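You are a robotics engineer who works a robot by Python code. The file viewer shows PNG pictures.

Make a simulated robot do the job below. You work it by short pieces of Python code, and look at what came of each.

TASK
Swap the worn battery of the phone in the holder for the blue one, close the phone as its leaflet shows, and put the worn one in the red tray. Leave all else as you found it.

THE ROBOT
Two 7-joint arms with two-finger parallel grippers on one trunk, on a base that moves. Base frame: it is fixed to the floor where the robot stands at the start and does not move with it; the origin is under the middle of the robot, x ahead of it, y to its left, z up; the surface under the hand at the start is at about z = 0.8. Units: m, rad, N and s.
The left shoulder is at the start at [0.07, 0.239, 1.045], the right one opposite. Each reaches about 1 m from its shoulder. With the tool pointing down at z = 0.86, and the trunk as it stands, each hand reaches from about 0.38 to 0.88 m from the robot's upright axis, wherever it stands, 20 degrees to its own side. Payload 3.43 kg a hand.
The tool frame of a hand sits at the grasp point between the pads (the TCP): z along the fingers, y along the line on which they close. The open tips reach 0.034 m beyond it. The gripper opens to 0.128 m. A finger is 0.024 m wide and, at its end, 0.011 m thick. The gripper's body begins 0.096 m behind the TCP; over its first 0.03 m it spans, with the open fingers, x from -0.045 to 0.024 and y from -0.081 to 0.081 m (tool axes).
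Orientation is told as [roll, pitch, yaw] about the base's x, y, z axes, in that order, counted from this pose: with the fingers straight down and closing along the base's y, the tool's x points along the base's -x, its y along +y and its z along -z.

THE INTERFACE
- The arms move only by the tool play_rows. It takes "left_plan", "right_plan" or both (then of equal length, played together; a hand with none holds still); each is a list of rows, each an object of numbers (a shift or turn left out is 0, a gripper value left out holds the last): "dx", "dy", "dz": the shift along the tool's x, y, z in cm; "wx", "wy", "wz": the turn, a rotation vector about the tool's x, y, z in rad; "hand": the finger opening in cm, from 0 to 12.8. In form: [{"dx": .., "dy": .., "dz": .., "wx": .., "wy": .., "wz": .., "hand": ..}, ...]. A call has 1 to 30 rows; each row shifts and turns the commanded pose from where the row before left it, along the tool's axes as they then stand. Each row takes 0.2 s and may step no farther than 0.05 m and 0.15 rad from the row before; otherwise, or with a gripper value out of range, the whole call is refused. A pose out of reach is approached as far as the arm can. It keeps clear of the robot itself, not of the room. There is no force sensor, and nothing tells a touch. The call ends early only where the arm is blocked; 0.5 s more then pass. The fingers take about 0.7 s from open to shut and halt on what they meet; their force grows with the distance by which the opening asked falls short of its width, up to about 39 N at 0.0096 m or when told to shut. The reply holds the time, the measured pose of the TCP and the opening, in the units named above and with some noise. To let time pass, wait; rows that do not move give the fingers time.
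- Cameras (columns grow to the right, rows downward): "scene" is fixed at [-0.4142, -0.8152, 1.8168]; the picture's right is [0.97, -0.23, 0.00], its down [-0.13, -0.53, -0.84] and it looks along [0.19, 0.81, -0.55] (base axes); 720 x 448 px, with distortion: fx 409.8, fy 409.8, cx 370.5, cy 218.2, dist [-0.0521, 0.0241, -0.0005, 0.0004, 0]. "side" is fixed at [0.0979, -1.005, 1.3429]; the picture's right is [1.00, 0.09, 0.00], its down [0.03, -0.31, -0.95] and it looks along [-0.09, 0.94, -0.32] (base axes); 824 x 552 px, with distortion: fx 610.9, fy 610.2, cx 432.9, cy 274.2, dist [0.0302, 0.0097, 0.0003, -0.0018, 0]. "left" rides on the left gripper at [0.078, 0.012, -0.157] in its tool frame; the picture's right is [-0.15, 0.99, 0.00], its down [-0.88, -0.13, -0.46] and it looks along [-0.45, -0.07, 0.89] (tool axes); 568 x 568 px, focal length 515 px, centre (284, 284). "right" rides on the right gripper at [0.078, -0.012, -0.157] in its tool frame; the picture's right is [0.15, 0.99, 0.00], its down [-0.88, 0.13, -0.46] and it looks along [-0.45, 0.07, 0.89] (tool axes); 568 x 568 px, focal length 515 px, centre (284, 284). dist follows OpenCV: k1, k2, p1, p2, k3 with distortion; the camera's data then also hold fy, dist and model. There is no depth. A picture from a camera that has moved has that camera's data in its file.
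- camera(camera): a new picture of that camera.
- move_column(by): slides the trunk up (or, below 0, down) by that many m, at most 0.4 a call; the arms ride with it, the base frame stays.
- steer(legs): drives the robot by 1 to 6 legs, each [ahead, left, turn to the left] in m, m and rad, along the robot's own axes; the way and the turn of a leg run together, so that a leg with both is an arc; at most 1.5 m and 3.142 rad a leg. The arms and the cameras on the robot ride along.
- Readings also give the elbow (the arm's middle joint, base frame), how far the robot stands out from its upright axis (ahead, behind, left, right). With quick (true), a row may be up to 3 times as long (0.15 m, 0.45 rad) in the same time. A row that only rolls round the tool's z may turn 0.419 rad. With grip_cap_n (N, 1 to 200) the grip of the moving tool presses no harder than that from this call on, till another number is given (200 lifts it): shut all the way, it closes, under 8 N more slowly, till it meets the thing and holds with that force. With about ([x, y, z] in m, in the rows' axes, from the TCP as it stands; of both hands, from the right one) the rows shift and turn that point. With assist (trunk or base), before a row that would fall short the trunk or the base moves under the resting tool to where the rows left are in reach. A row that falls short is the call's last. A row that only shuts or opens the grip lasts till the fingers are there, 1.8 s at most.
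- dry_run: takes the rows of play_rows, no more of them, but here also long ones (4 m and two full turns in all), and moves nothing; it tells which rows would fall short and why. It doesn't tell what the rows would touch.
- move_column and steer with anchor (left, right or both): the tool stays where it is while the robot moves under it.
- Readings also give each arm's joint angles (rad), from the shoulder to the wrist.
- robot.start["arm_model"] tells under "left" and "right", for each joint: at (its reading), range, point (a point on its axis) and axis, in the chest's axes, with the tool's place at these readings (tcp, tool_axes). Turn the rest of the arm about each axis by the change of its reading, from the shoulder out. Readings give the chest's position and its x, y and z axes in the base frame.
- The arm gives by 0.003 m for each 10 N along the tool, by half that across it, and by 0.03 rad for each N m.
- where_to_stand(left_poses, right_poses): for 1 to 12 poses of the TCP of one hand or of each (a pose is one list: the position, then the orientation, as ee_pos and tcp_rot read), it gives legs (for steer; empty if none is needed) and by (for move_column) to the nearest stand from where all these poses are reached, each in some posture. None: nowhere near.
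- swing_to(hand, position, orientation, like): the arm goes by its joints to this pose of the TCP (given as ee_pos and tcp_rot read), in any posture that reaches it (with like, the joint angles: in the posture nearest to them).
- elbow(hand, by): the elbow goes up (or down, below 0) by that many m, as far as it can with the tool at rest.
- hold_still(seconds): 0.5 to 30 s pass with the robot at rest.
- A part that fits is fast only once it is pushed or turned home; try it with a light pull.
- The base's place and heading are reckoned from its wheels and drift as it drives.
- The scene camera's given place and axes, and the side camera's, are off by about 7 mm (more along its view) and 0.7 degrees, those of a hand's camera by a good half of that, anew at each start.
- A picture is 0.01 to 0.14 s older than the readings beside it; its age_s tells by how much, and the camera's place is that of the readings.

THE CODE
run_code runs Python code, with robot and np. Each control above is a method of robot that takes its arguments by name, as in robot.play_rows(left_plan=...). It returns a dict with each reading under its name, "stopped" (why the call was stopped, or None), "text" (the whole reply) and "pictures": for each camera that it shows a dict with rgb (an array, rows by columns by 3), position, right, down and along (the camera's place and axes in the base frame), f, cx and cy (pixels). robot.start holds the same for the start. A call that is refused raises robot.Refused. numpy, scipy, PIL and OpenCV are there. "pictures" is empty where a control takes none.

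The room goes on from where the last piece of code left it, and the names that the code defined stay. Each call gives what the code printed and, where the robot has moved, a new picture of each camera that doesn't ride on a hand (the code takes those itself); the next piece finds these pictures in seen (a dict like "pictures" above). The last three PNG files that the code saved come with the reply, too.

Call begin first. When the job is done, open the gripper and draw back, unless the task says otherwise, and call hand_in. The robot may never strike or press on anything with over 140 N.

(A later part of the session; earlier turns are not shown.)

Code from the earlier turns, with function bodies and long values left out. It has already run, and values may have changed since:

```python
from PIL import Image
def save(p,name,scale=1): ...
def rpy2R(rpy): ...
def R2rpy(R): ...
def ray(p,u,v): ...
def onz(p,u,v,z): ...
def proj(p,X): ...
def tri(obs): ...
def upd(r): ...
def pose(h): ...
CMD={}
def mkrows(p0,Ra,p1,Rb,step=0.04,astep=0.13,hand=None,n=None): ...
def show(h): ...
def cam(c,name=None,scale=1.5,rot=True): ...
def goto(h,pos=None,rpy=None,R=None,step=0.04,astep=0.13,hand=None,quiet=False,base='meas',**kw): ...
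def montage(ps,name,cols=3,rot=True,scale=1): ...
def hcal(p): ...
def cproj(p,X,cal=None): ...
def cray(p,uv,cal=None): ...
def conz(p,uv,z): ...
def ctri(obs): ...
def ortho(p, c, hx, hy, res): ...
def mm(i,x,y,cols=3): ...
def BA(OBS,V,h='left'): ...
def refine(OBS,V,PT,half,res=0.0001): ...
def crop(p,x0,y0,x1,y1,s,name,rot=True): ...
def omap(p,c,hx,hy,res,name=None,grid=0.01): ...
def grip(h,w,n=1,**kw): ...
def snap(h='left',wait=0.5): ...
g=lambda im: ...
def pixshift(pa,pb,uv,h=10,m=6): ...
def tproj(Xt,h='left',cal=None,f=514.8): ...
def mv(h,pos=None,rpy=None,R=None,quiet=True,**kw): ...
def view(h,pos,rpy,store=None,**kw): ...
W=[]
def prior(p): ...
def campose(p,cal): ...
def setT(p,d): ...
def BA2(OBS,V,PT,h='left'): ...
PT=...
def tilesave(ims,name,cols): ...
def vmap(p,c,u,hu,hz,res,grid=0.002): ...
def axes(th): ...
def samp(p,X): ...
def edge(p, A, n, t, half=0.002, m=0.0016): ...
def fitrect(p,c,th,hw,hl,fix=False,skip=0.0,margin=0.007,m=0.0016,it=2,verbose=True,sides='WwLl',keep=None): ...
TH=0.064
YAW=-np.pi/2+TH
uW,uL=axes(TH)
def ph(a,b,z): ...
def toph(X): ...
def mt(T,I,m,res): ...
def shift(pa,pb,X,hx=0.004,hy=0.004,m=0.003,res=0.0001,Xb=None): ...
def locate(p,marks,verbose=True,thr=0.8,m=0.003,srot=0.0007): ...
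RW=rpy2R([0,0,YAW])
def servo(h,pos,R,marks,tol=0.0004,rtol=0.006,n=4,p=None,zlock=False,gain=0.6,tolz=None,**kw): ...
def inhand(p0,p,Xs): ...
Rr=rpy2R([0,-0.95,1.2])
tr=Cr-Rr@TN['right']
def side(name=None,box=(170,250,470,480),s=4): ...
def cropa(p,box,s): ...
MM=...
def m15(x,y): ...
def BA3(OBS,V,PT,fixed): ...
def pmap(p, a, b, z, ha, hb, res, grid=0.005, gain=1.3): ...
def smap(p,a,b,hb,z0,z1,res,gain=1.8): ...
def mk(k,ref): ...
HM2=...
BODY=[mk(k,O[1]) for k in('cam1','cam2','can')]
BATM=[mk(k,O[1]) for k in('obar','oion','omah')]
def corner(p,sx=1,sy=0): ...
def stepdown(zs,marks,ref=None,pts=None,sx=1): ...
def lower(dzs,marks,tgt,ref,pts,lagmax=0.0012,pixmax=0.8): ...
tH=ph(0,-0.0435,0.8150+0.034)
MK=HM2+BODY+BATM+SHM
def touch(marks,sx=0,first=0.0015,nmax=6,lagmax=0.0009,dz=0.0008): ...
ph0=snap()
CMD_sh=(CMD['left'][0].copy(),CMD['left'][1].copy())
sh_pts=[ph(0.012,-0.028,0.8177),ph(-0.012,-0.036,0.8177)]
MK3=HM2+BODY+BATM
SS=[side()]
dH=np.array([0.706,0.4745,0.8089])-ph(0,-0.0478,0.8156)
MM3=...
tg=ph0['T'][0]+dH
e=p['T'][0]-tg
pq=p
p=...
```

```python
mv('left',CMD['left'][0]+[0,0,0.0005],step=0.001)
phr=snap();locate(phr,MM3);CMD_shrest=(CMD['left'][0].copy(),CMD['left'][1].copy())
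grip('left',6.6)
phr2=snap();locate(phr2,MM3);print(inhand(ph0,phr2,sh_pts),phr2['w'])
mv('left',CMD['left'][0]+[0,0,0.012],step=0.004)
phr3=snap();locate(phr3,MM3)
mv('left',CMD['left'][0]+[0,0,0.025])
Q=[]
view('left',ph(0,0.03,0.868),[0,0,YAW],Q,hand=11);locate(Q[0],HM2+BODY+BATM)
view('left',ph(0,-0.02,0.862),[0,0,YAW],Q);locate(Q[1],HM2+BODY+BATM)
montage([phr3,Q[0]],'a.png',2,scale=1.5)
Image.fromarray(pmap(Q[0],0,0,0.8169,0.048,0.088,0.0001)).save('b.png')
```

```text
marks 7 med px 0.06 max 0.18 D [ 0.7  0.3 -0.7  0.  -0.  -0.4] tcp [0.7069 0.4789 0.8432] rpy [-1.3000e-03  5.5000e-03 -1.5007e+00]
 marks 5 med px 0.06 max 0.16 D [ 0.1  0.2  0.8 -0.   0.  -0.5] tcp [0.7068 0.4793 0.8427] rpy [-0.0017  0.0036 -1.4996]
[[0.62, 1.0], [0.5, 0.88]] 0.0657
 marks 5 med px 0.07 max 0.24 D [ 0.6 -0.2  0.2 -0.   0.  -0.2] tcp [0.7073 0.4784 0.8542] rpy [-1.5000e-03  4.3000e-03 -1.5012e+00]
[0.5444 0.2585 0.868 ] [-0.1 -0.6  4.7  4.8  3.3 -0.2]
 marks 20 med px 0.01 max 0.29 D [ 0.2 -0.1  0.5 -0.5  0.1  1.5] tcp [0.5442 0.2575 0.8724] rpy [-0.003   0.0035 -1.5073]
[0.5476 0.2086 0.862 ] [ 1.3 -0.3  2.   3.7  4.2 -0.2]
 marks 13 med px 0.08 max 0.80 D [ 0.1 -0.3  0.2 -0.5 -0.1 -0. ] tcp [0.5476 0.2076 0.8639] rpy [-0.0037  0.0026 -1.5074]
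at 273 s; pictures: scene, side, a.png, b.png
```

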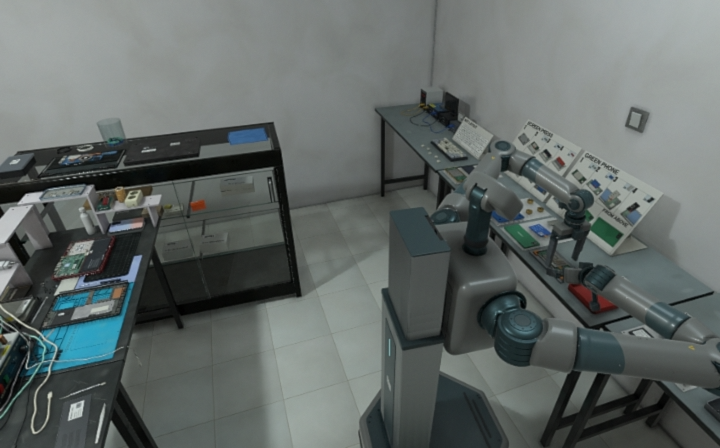

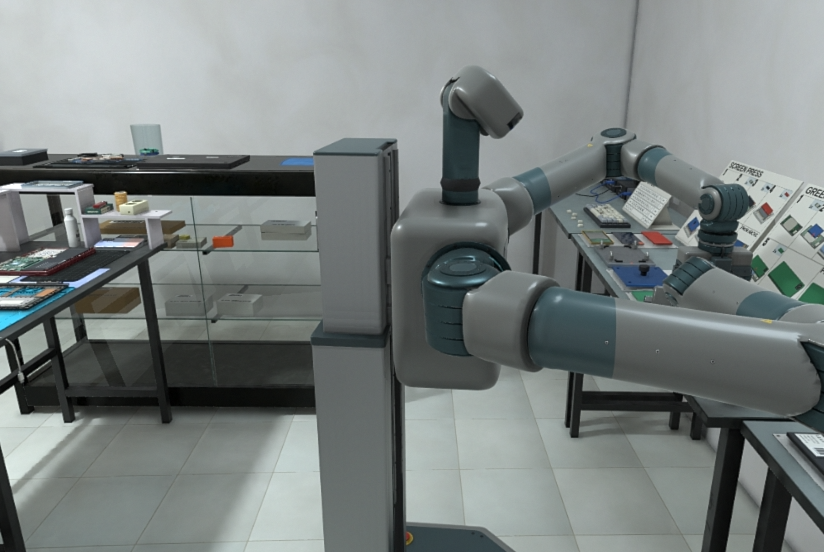

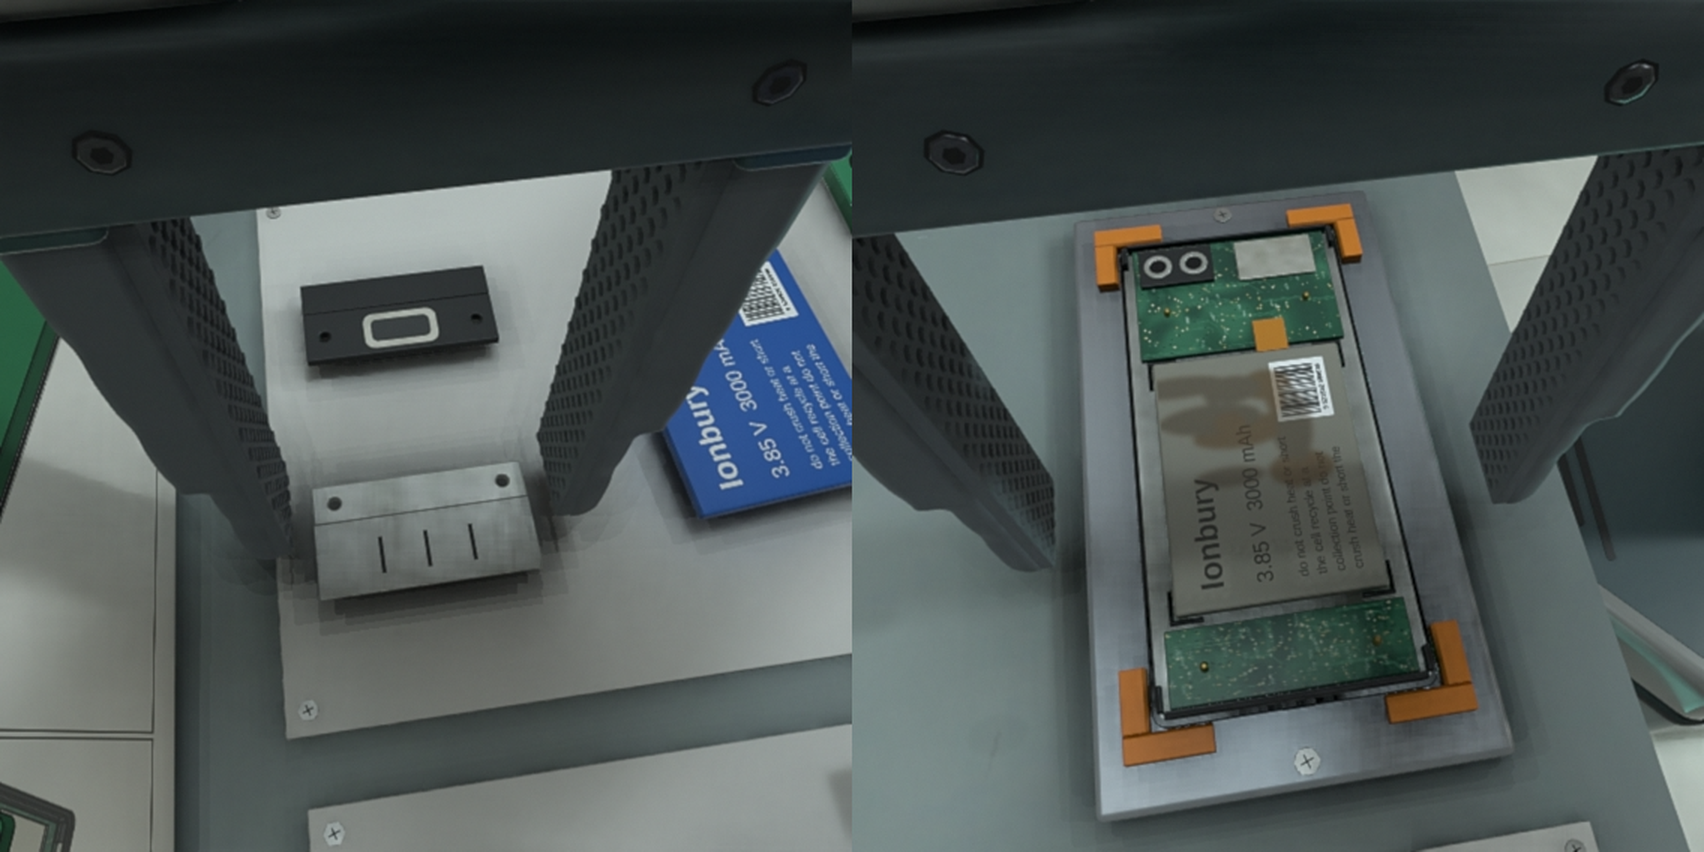

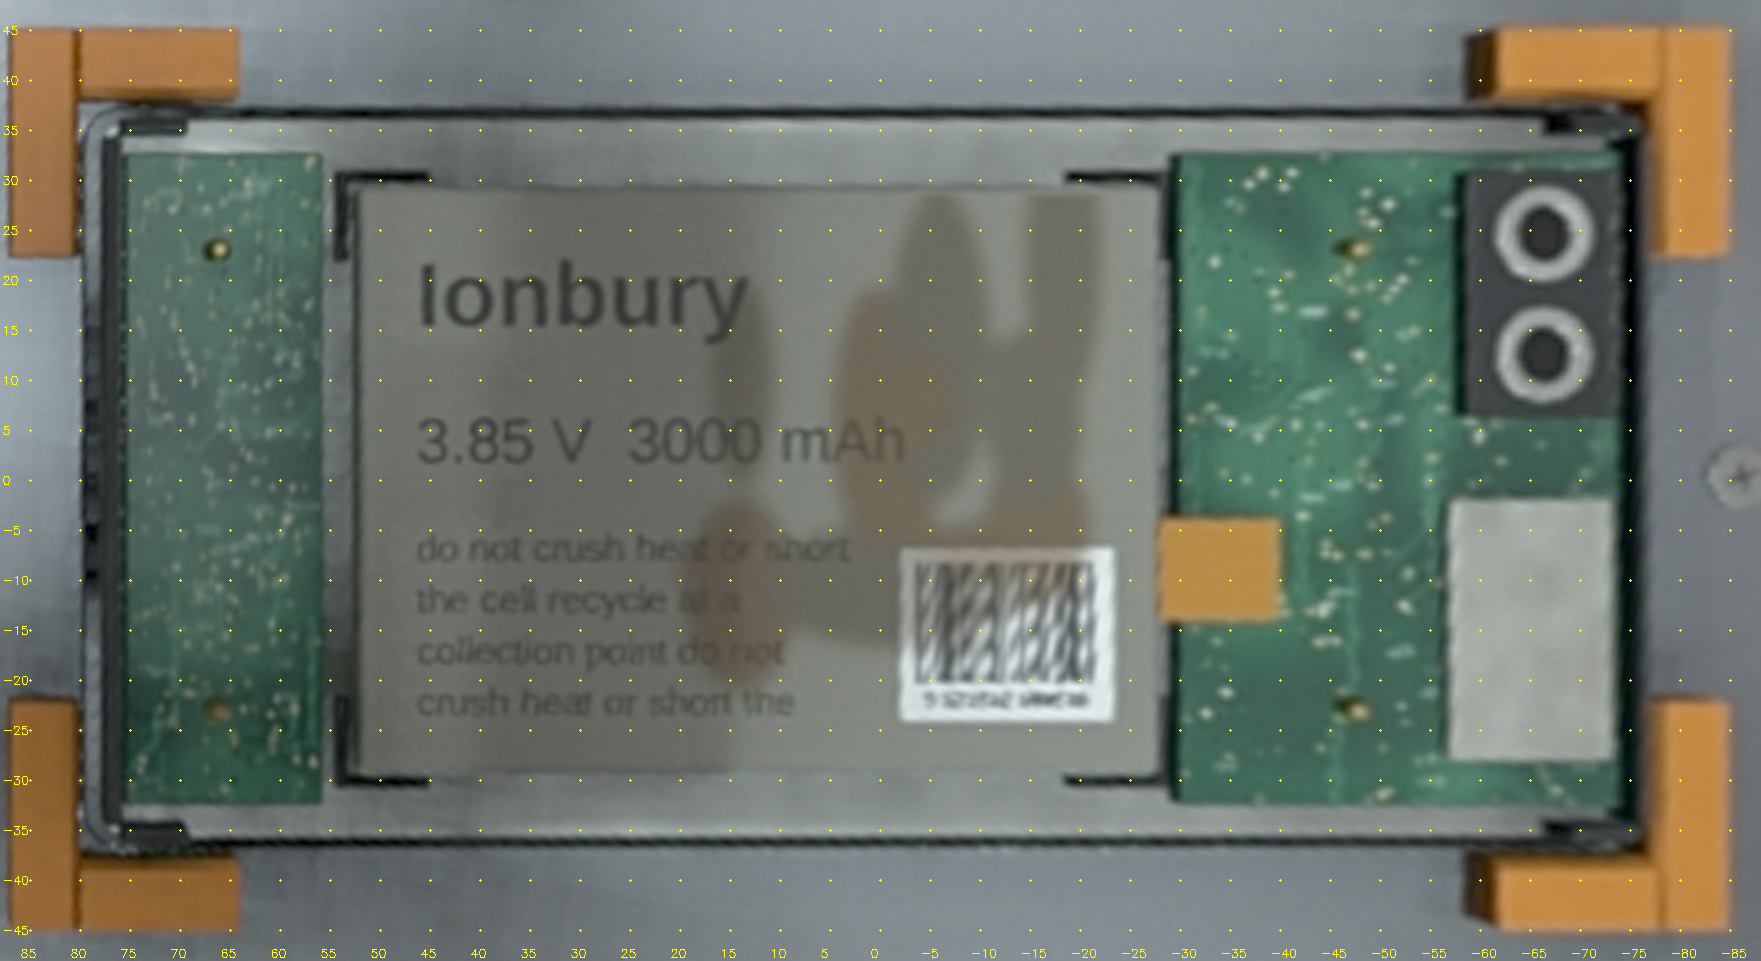

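```python
PCB=[('p%d'%i,Q[0],ph(a,b,z),0.005,0.005) for i,(a,b,z) in enumerate([(0.026,-0.038,.8155),(0.010,-0.038,.8155),(-0.024,-0.037,.8155),(0.012,-0.051,.8155),(-0.01,-0.049,.8155),(0.012,0.064,.8147),(-0.008,0.064,.8147),(0.0,0.069,.8147),(-0.014,0.062,.8147)])]
mv('right',tr+[-0.05,-0.20,0.06],R=Rr)
T=[]
view('left',[0.56,0.10,0.92],[0,0,YAW],T,hand=12.8)
view('left',[0.56,0.05,0.92],[0,0,YAW],T)
view('left',[0.58,0.03,0.92],[0,0,YAW+0.6],T)
montage(T,'a.png',3)
tilesave([omap(p,[0.56,0.04,0.83],0.08,0.09,0.0003) for p in T],'b.png',3)
```

```text
STOP None ['right hand out of reach, approached as far as the arm can: row 5 (row 5: joint 4 at its end (1 is at the shoulder); short by 0.024 m and 0.0 rad)']
[0.56 0.1  0.92] [-0.2  2.9  1.5  2.7  5.2 -1.2]
[0.56 0.05 0.92] [ 0.   1.1  0.   3.7  5.2 -0.2]
[0.58 0.03 0.92] [ 2.  -1.5  3.6  3.3 -2.5  3.8]
at 281 s; pictures: scene, side, a.png, b.png
```

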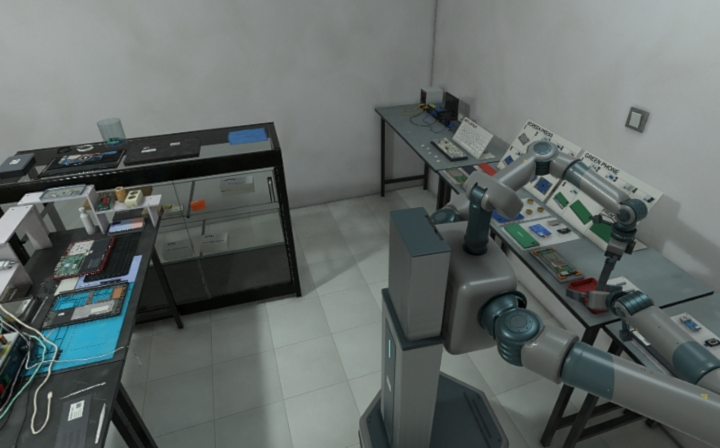

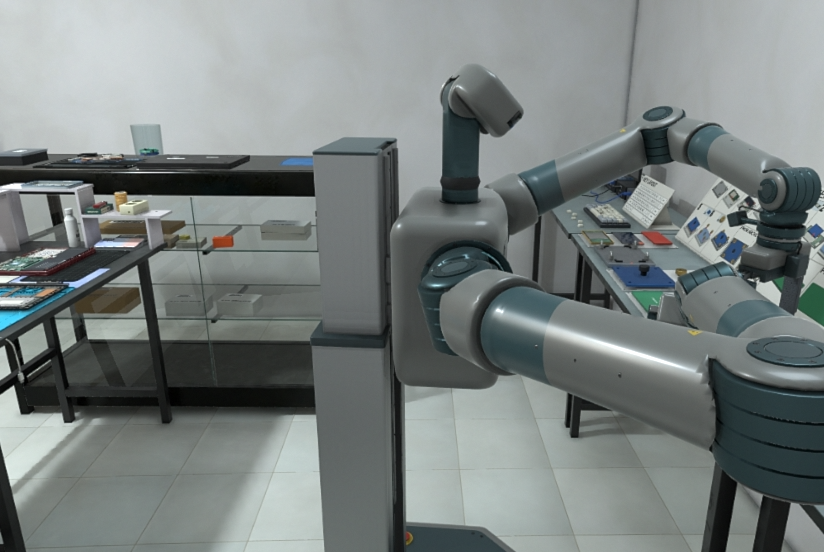

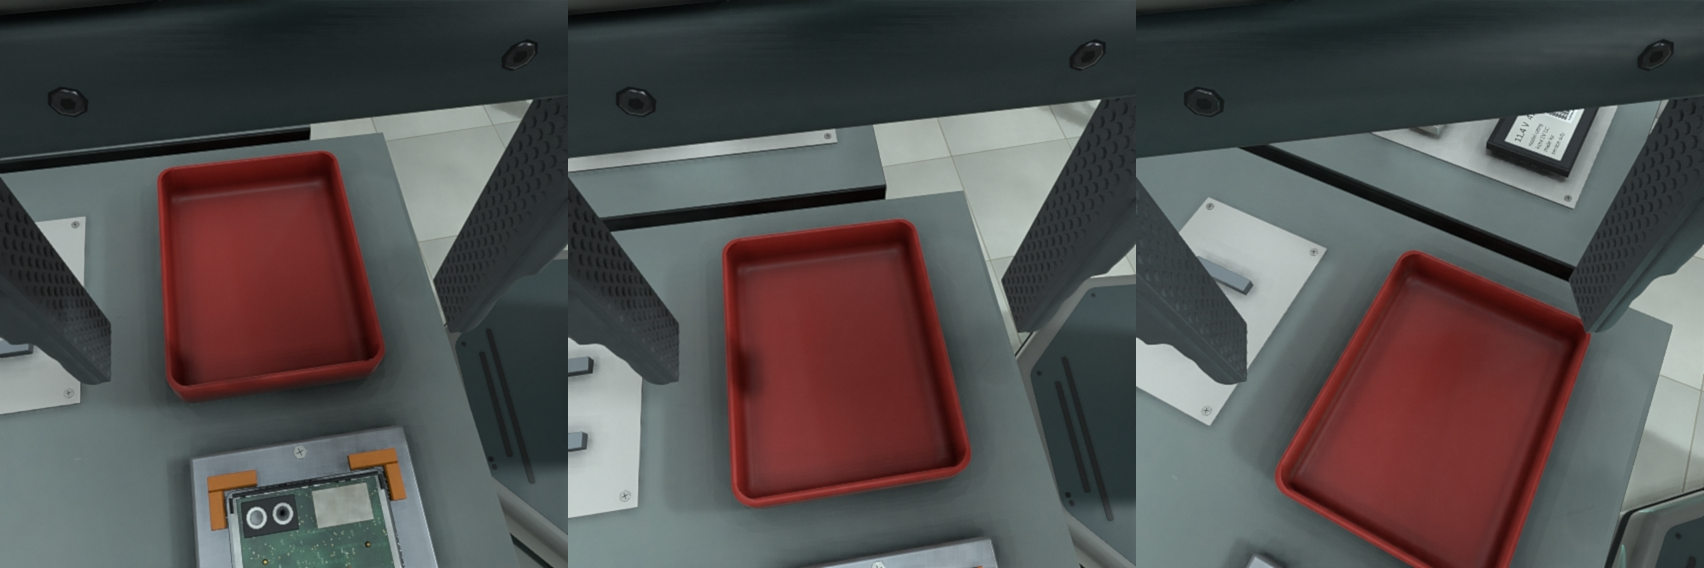

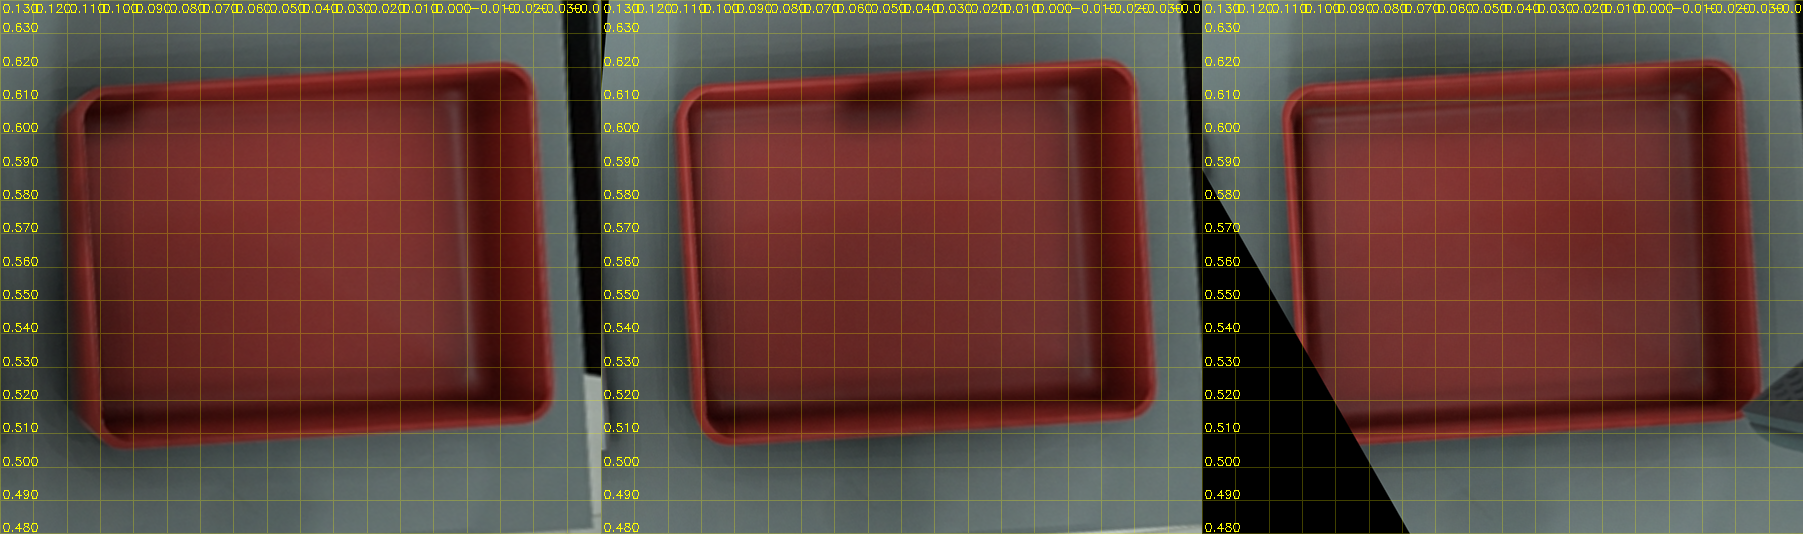

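```python
show('right');CMD['right']=pose('right')
MKs=HM2+BODY+PCB
MK=MKs+BATM
tB=ph(0,0.012,0.8132+0.034)
mv('left',[0.56,0.10,0.92],R=RW)
mv('left',tB+[0,0,0.03],R=RW,hand=6.4)
mv('left',tB+[0,0,0.005],step=0.008)
p=servo('left',tB+[0,0,0.006],RW,MK,n=3,tolz=0.001,tol=0.0005)
p=stepdown([0.0025],MK,sx=0)
p=touch(MK)
montage([p],'a.png',1,scale=2)
```

```text
right pos [ 0.4503 -0.0714  0.9343] rpy [ 0.007 -0.945  1.203] w 0.1281 t 280.5 stopped None
  err mm [ 0.71  0.14 -1.36] mrad [-2.  -6.4 -0.9] D [ 0.6  0.1  0.1  0.6 -0.2  1. ]
  err mm [ 1.12 -0.09 -0.49] mrad [-0.3  2.3 -1.1] D [ 0.2  0.5 -0.4  1.   0.   0.2]
  err mm [ 0.19  0.   -0.45] mrad [ 0.1  1.8 -1. ] D [ 0.3  0.9  0.1  0.7 -0.   0.3]
cmd-true mm [ 0.68 -1.18 -3.07] corner [5.4000e-01 1.3180e+01 8.1767e+02] rpy [0.0014 0.0001 0.001 ] 0.0643 
cmd-true mm [ 1.   -0.19 -2.61] corner [1.500e-01 1.222e+01 8.157e+02] rpy [0.0012 0.0001 0.0008] 0.0643 
cmd-true mm [ 0.09 -0.12 -2.52] corner [  1.08  12.09 814.81] rpy [0.0019 0.0003 0.0009] 0.0643 
cmd-true mm [ 0.19 -0.26 -2.29] corner [  0.96  12.2  813.78] rpy [ 0.0011 -0.0008  0.0008] 0.0643 
cmd-true mm [ 0.16 -0.31 -3.11] corner [  1.    12.25 813.8 ] rpy [ 0.0012 -0.0009  0.001 ] 0.0643 
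cmd-true mm [ 0.18 -0.29 -3.35] corner [  0.96  12.24 813.25] rpy [ 0.0009 -0.0006  0.0008] 0.0639 
cmd-true mm [ 0.18 -0.31 -4.16] corner [  0.97  12.26 813.25] rpy [ 0.0009 -0.0006  0.0009] 0.0639
at 296 s; pictures: scene, side, a.png
```

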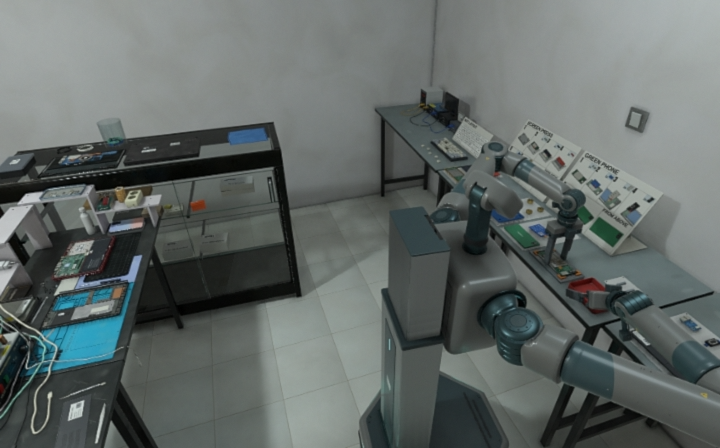

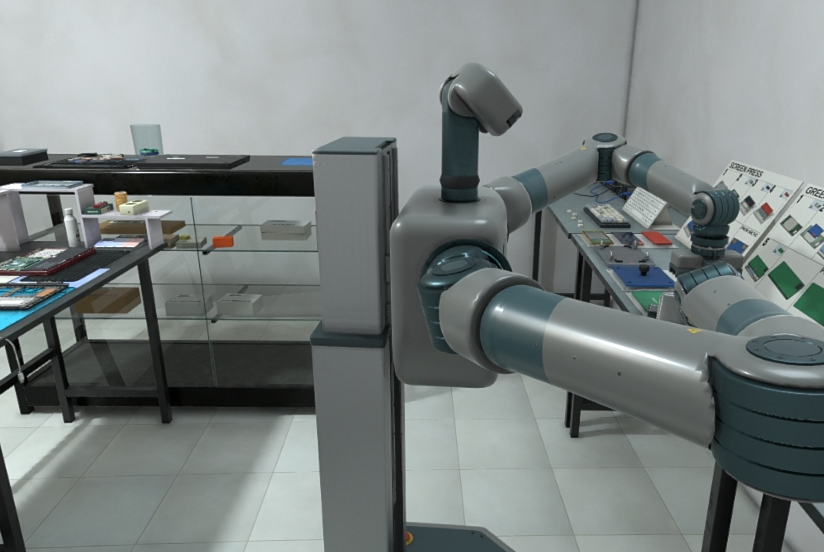

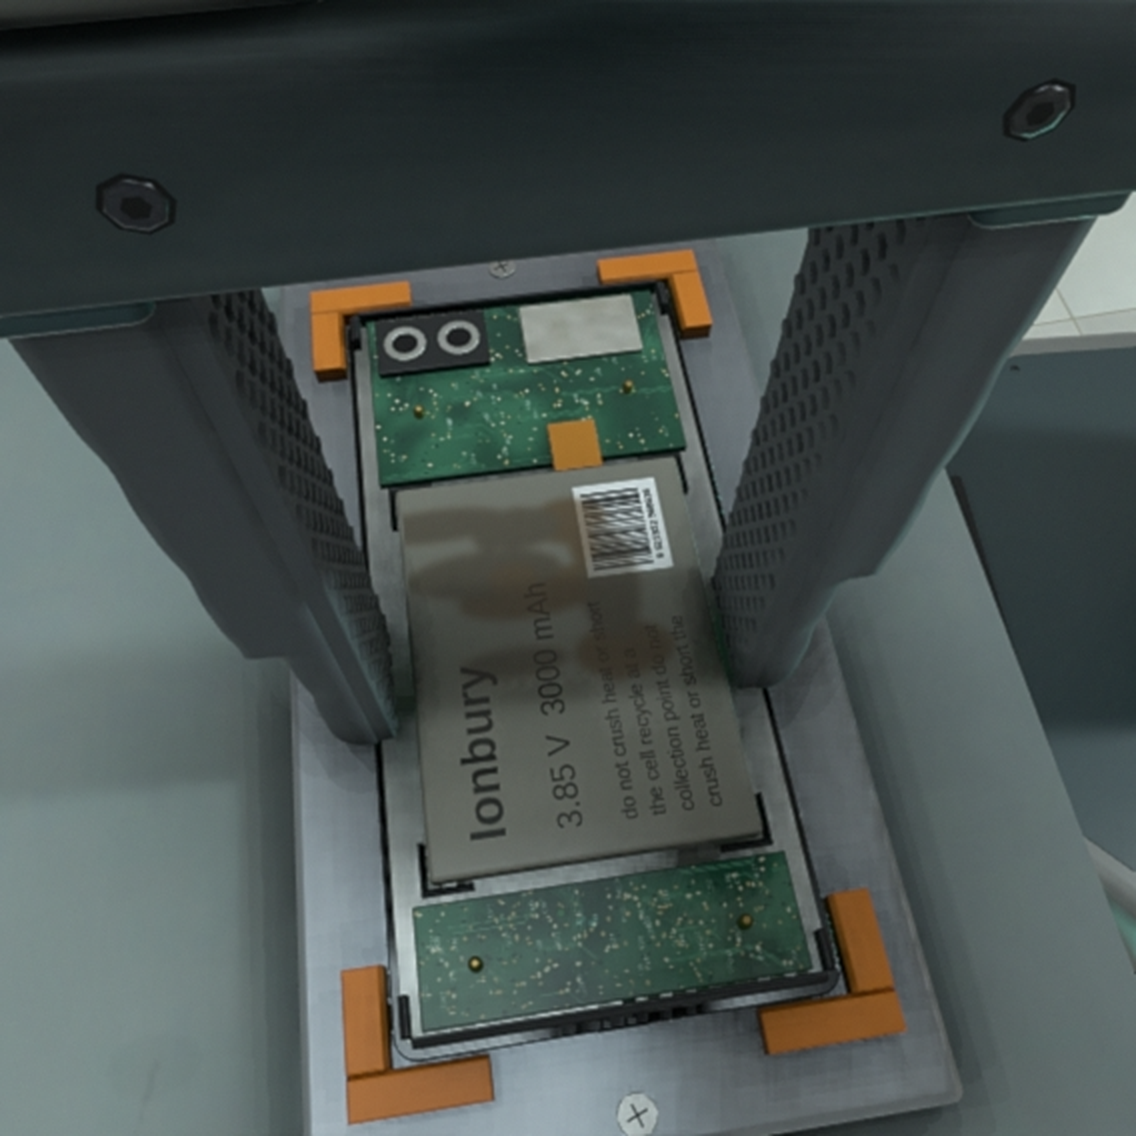

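```python
mv('left',CMD['left'][0]+[0,0,0.0016]-uW*0.0007,step=0.001)
grip('left',0,grip_cap_n=15)
pb0=snap();locate(pb0,MK);print(corner(pb0,0),pb0['w'],((CMD['left'][0]-pb0['T'][0])*1000).round(2))
CMD_b=(CMD['left'][0].copy(),CMD['left'][1].copy())
b_pts=[ph(-0.007,-0.002,0.8169),ph(0.018,0.042,0.8169),ph(-0.014,-0.040,0.8169)]
for dz in (0.002,0.0015,0.0015):
    p=stepdown([-dz],MKs,pb0,b_pts,sx=0)
    if p['w']<0.056: break
montage([pb0,p],'a.png',2,scale=1.5)
```

```text
marks 24 med px 0.02 max 1.03 D [0.2 0.5 0.1 0.6 0.  0.4] tcp [0.5455 0.241  0.8473] rpy [-1.0000e-03 -9.0000e-04 -1.5054e+00]
[-9.0000e-02  1.2400e+01  8.1326e+02] 0.0582 [ 0.48 -0.45 -2.56]
cmd-true mm [-0.06 -0.5  -1.4 ] corner [3.400e-01 1.249e+01 8.141e+02] rpy [-0.0046  0.0012  0.0013] 0.0582 [[0.0, 0.0], [0.0, 0.0], [-0.75, -0.75]]
cmd-true mm [ 0.25 -0.26 -3.11] corner [9.000e-02 1.229e+01 8.173e+02] rpy [-0.0023  0.0016  0.001 ] 0.0582 [[0.0, 0.0], [0.0, 0.0], [-0.25, -5.0]]
cmd-true mm [ 0.35 -0.57 -2.4 ] corner [5.0000e-02 1.2550e+01 8.1809e+02] rpy [-0.0011  0.0002  0.0016] 0.0582 [[0.0, 0.0], [0.0, 0.0], [-0.25, -5.88]]
at 302 s; pictures: scene, side, a.png
```

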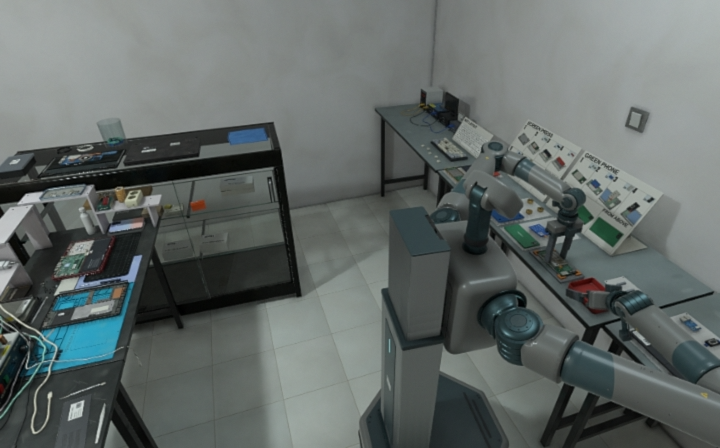

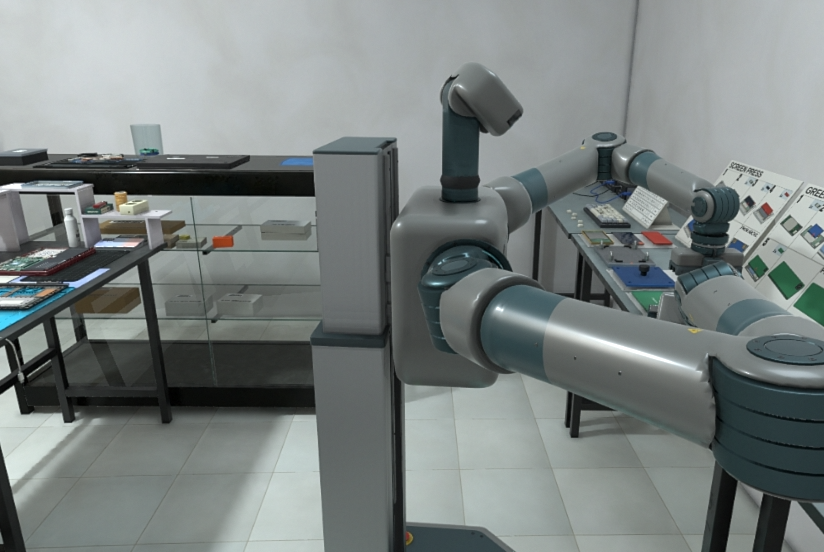

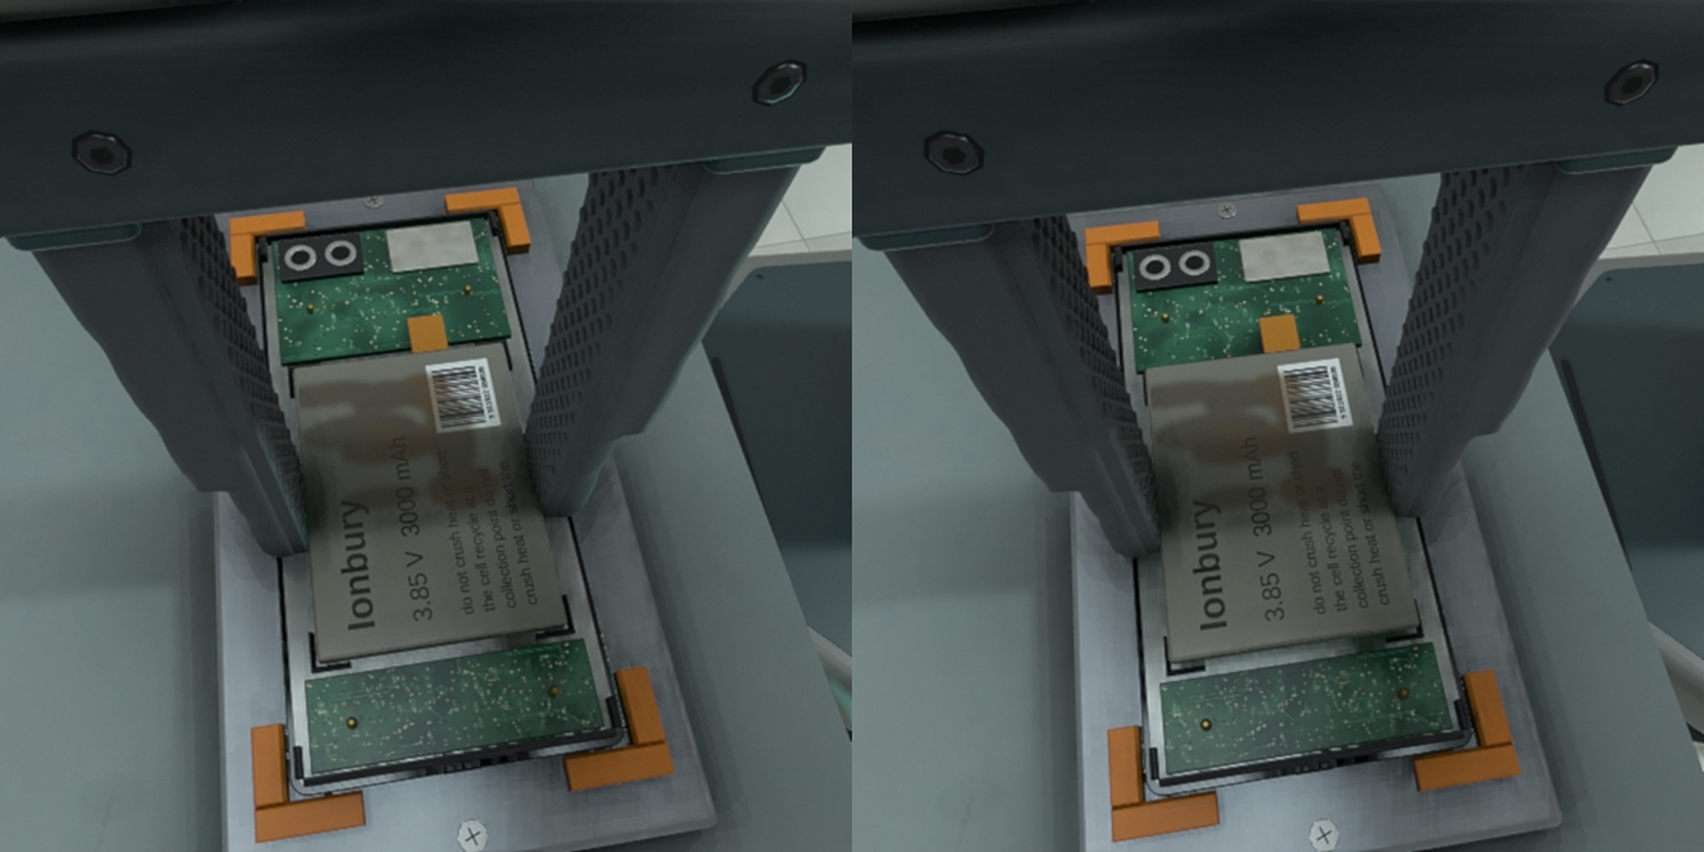

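```python
b_pts=b_pts[:2]
mv('left',CMD_b[0]+[0,0,0.026],step=0.004)
p=snap();pb26=p;print(inhand(pb0,p,b_pts),p['w'])
assert p['w']>0.056
mv('left',[0.564,0.042,CMD['left'][0][2]],step=0.014)
p=snap();print(inhand(pb0,p,b_pts),p['w'],prior(p)[0]);pq=p
assert p['w']>0.056
mv('left',[0.564,0.042,0.843],step=0.004)
p=snap();print(inhand(pb0,p,b_pts),p['w'],prior(p)[0])
montage([pq,p],'a.png',2,scale=1.5)
```

```text
[[0.0, 0.0], [0.0, 0.0]] 0.0582
[[0.0, 0.0], [0.0, 0.0]] 0.0582 [0.56443925 0.04061093 0.87252967]
[[0.0, 0.0], [0.0, 0.0]] 0.0582 [0.56468059 0.0411565  0.8445011 ]
at 311 s; pictures: scene, side, a.png
```

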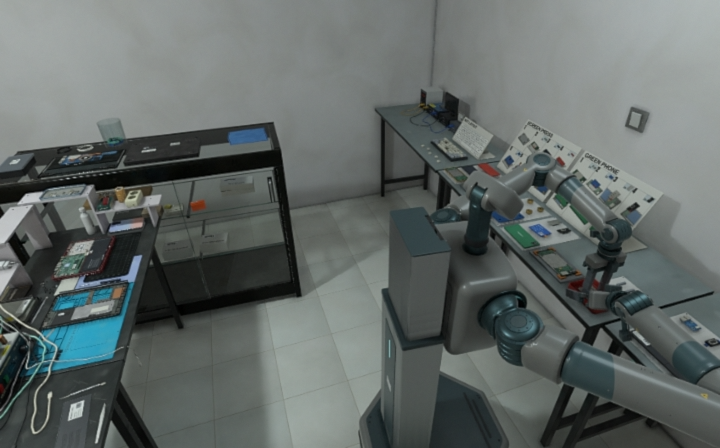

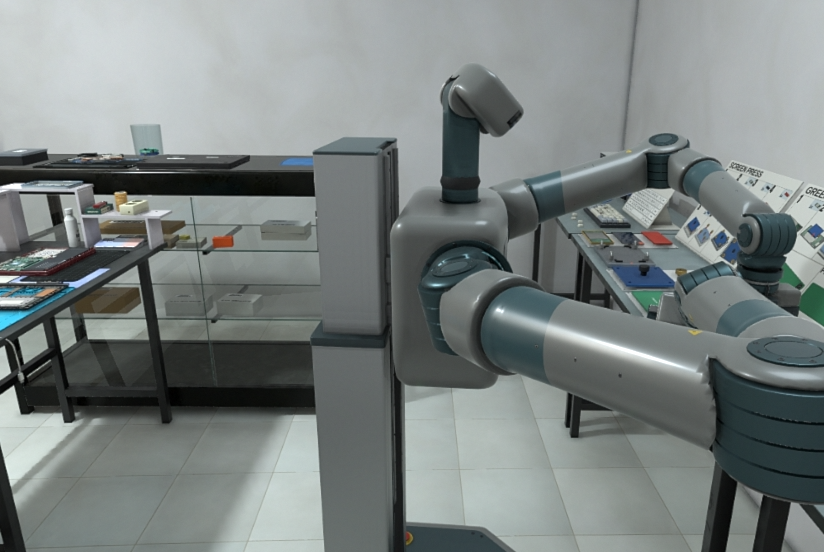

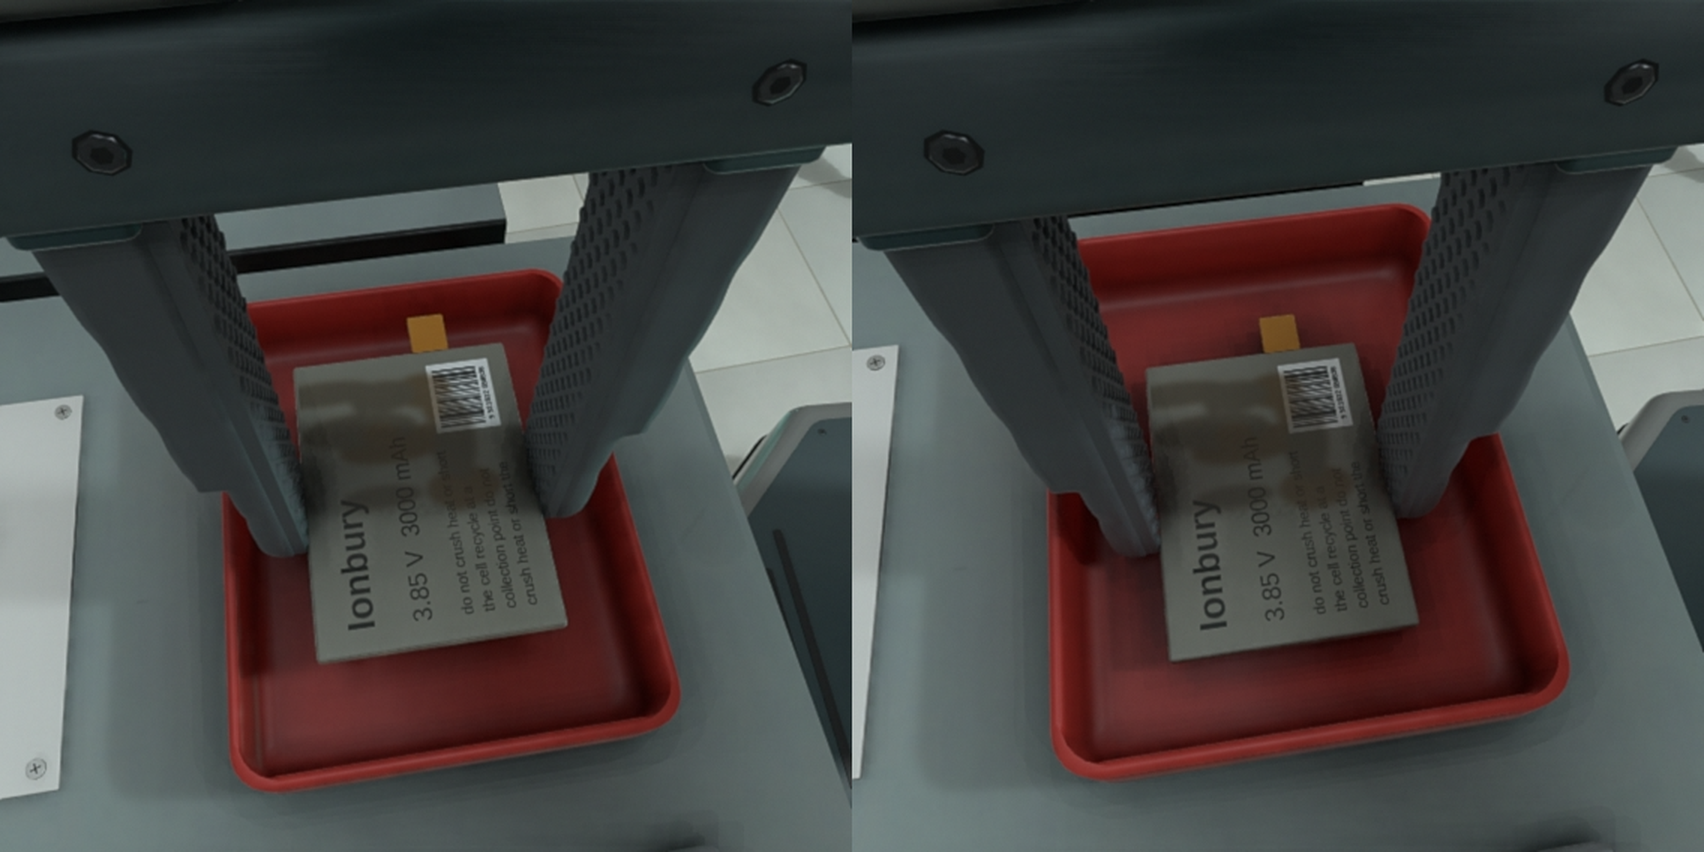

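```python
def m15r(x,y): return m15(x-852,y)
TM=[('a',p,conz(p,m15r(876,362),0.8023),0.004,0.004),('b',p,conz(p,m15r(1068,765),0.825),0.006,0.006),('c',p,conz(p,m15r(1557,690),0.825),0.006,0.006),('d',p,conz(p,m15r(1400,208),0.825),0.004,0.004)]
p=lower([0.002,0.002,0.0015,0.001,0.001,0.001,0.001,0.001],TM,np.array([0.564,0.042,0.837]),pb0,b_pts,lagmax=0.0013)
```

```text
to target mm [ 1.01 -0.69  5.51] lag 0.00 0.0582 [[0.0, -0.12], [0.0, 0.0]]
to target mm [ 1.12 -0.82  3.69] lag 0.18 0.0582 [[0.0, -0.12], [0.0, 0.0]]
to target mm [ 1.28 -0.4   2.7 ] lag 0.69 0.0582 [[0.0, -0.12], [0.0, 0.0]]
to target mm [ 0.42 -0.24  1.5 ] lag 0.49 0.0582 [[0.0, -0.12], [0.0, 0.0]]
to target mm [ 0.74 -0.13  1.13] lag 1.12 0.0582 [[0.0, -0.12], [0.0, 0.0]]
to target mm [ 0.92 -0.22  1.03] lag 2.02 0.0582 [[0.0, -0.12], [0.0, 0.0]]
at 318 s; pictures: scene, side
```

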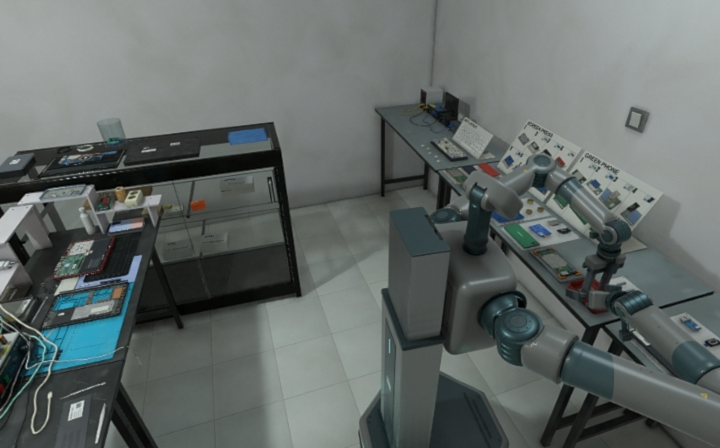

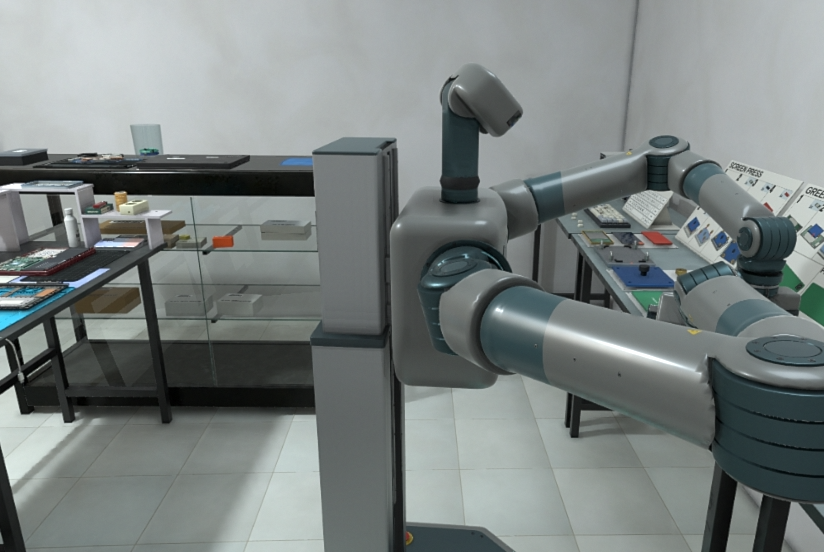

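```python
mv('left',CMD['left'][0]+[0,0,0.0018],step=0.001)
grip('left',6.4)
mv('left',CMD['left'][0]+[0,0,0.012],step=0.004)
mv('left',CMD['left'][0]+[0,0,0.04],step=0.015)
pt=snap()
mv('left',ph(0,0.03,0.89))
pe=view('left',ph(0,0.03,0.868),[0,0,YAW],hand=11);locate(pe,MKs)
Image.fromarray(pmap(pe,0,0,0.814,0.048,0.088,0.0001)).save('b.png')
THB=0.153;RB=rpy2R([0,0,-np.pi/2+THB]);tN=np.array([0.6092,0.4443,0.8439])
mv('left',ph(0,0.03,0.88))
mv('left',tN+[0,0,0.03],R=RB)
pn=view('left',tN+[0,0,0.012],[0,0,-np.pi/2+THB],step=0.006);locate(pn,MM3)
fitrect(pn,[0.6092,0.4443,0.8133],0.153,0.029,0.04)
fitrect(Q[0],ph(0,0.012,0.8169),TH,0.029,0.04,m=0.001)
montage([pt,pn],'a.png',2,scale=1.5)
```

```text
[0.5444 0.2585 0.868 ] [ 2.7  1.1  4.   2.9  2.2 -0.2]
 marks 26 med px 0.02 max 0.25 D [-0.4  0.4 -0.5  0.   0.2  1. ] tcp [0.5457 0.259  0.8713] rpy [-0.002   0.0031 -1.5073]
[0.6092 0.4443 0.8559] [-0.6  0.7  3.3  6.1 -0.1 -2.2]
 marks 12 med px 0.01 max 2.04 D [ 0.9  0.2 -0.2  0.1  0.   1.8] tcp [0.6087 0.4447 0.8589] rpy [-6.0000e-04  6.0000e-03 -1.4184e+00]
rect c [0.6095  0.44507 0.8133 ] th 0.1536 W 0.0585 L 0.0802 med res 0.03 mm {'W': 14, 'w': 15, 'L': 11, 'l': 10}
rect c [0.54569 0.24019 0.8169 ] th 0.0667 W 0.0589 L 0.0808 med res 0.06 mm {'W': 13, 'w': 12, 'L': 7, 'l': 8}
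at 331 s; pictures: scene, side, b.png, a.png
```

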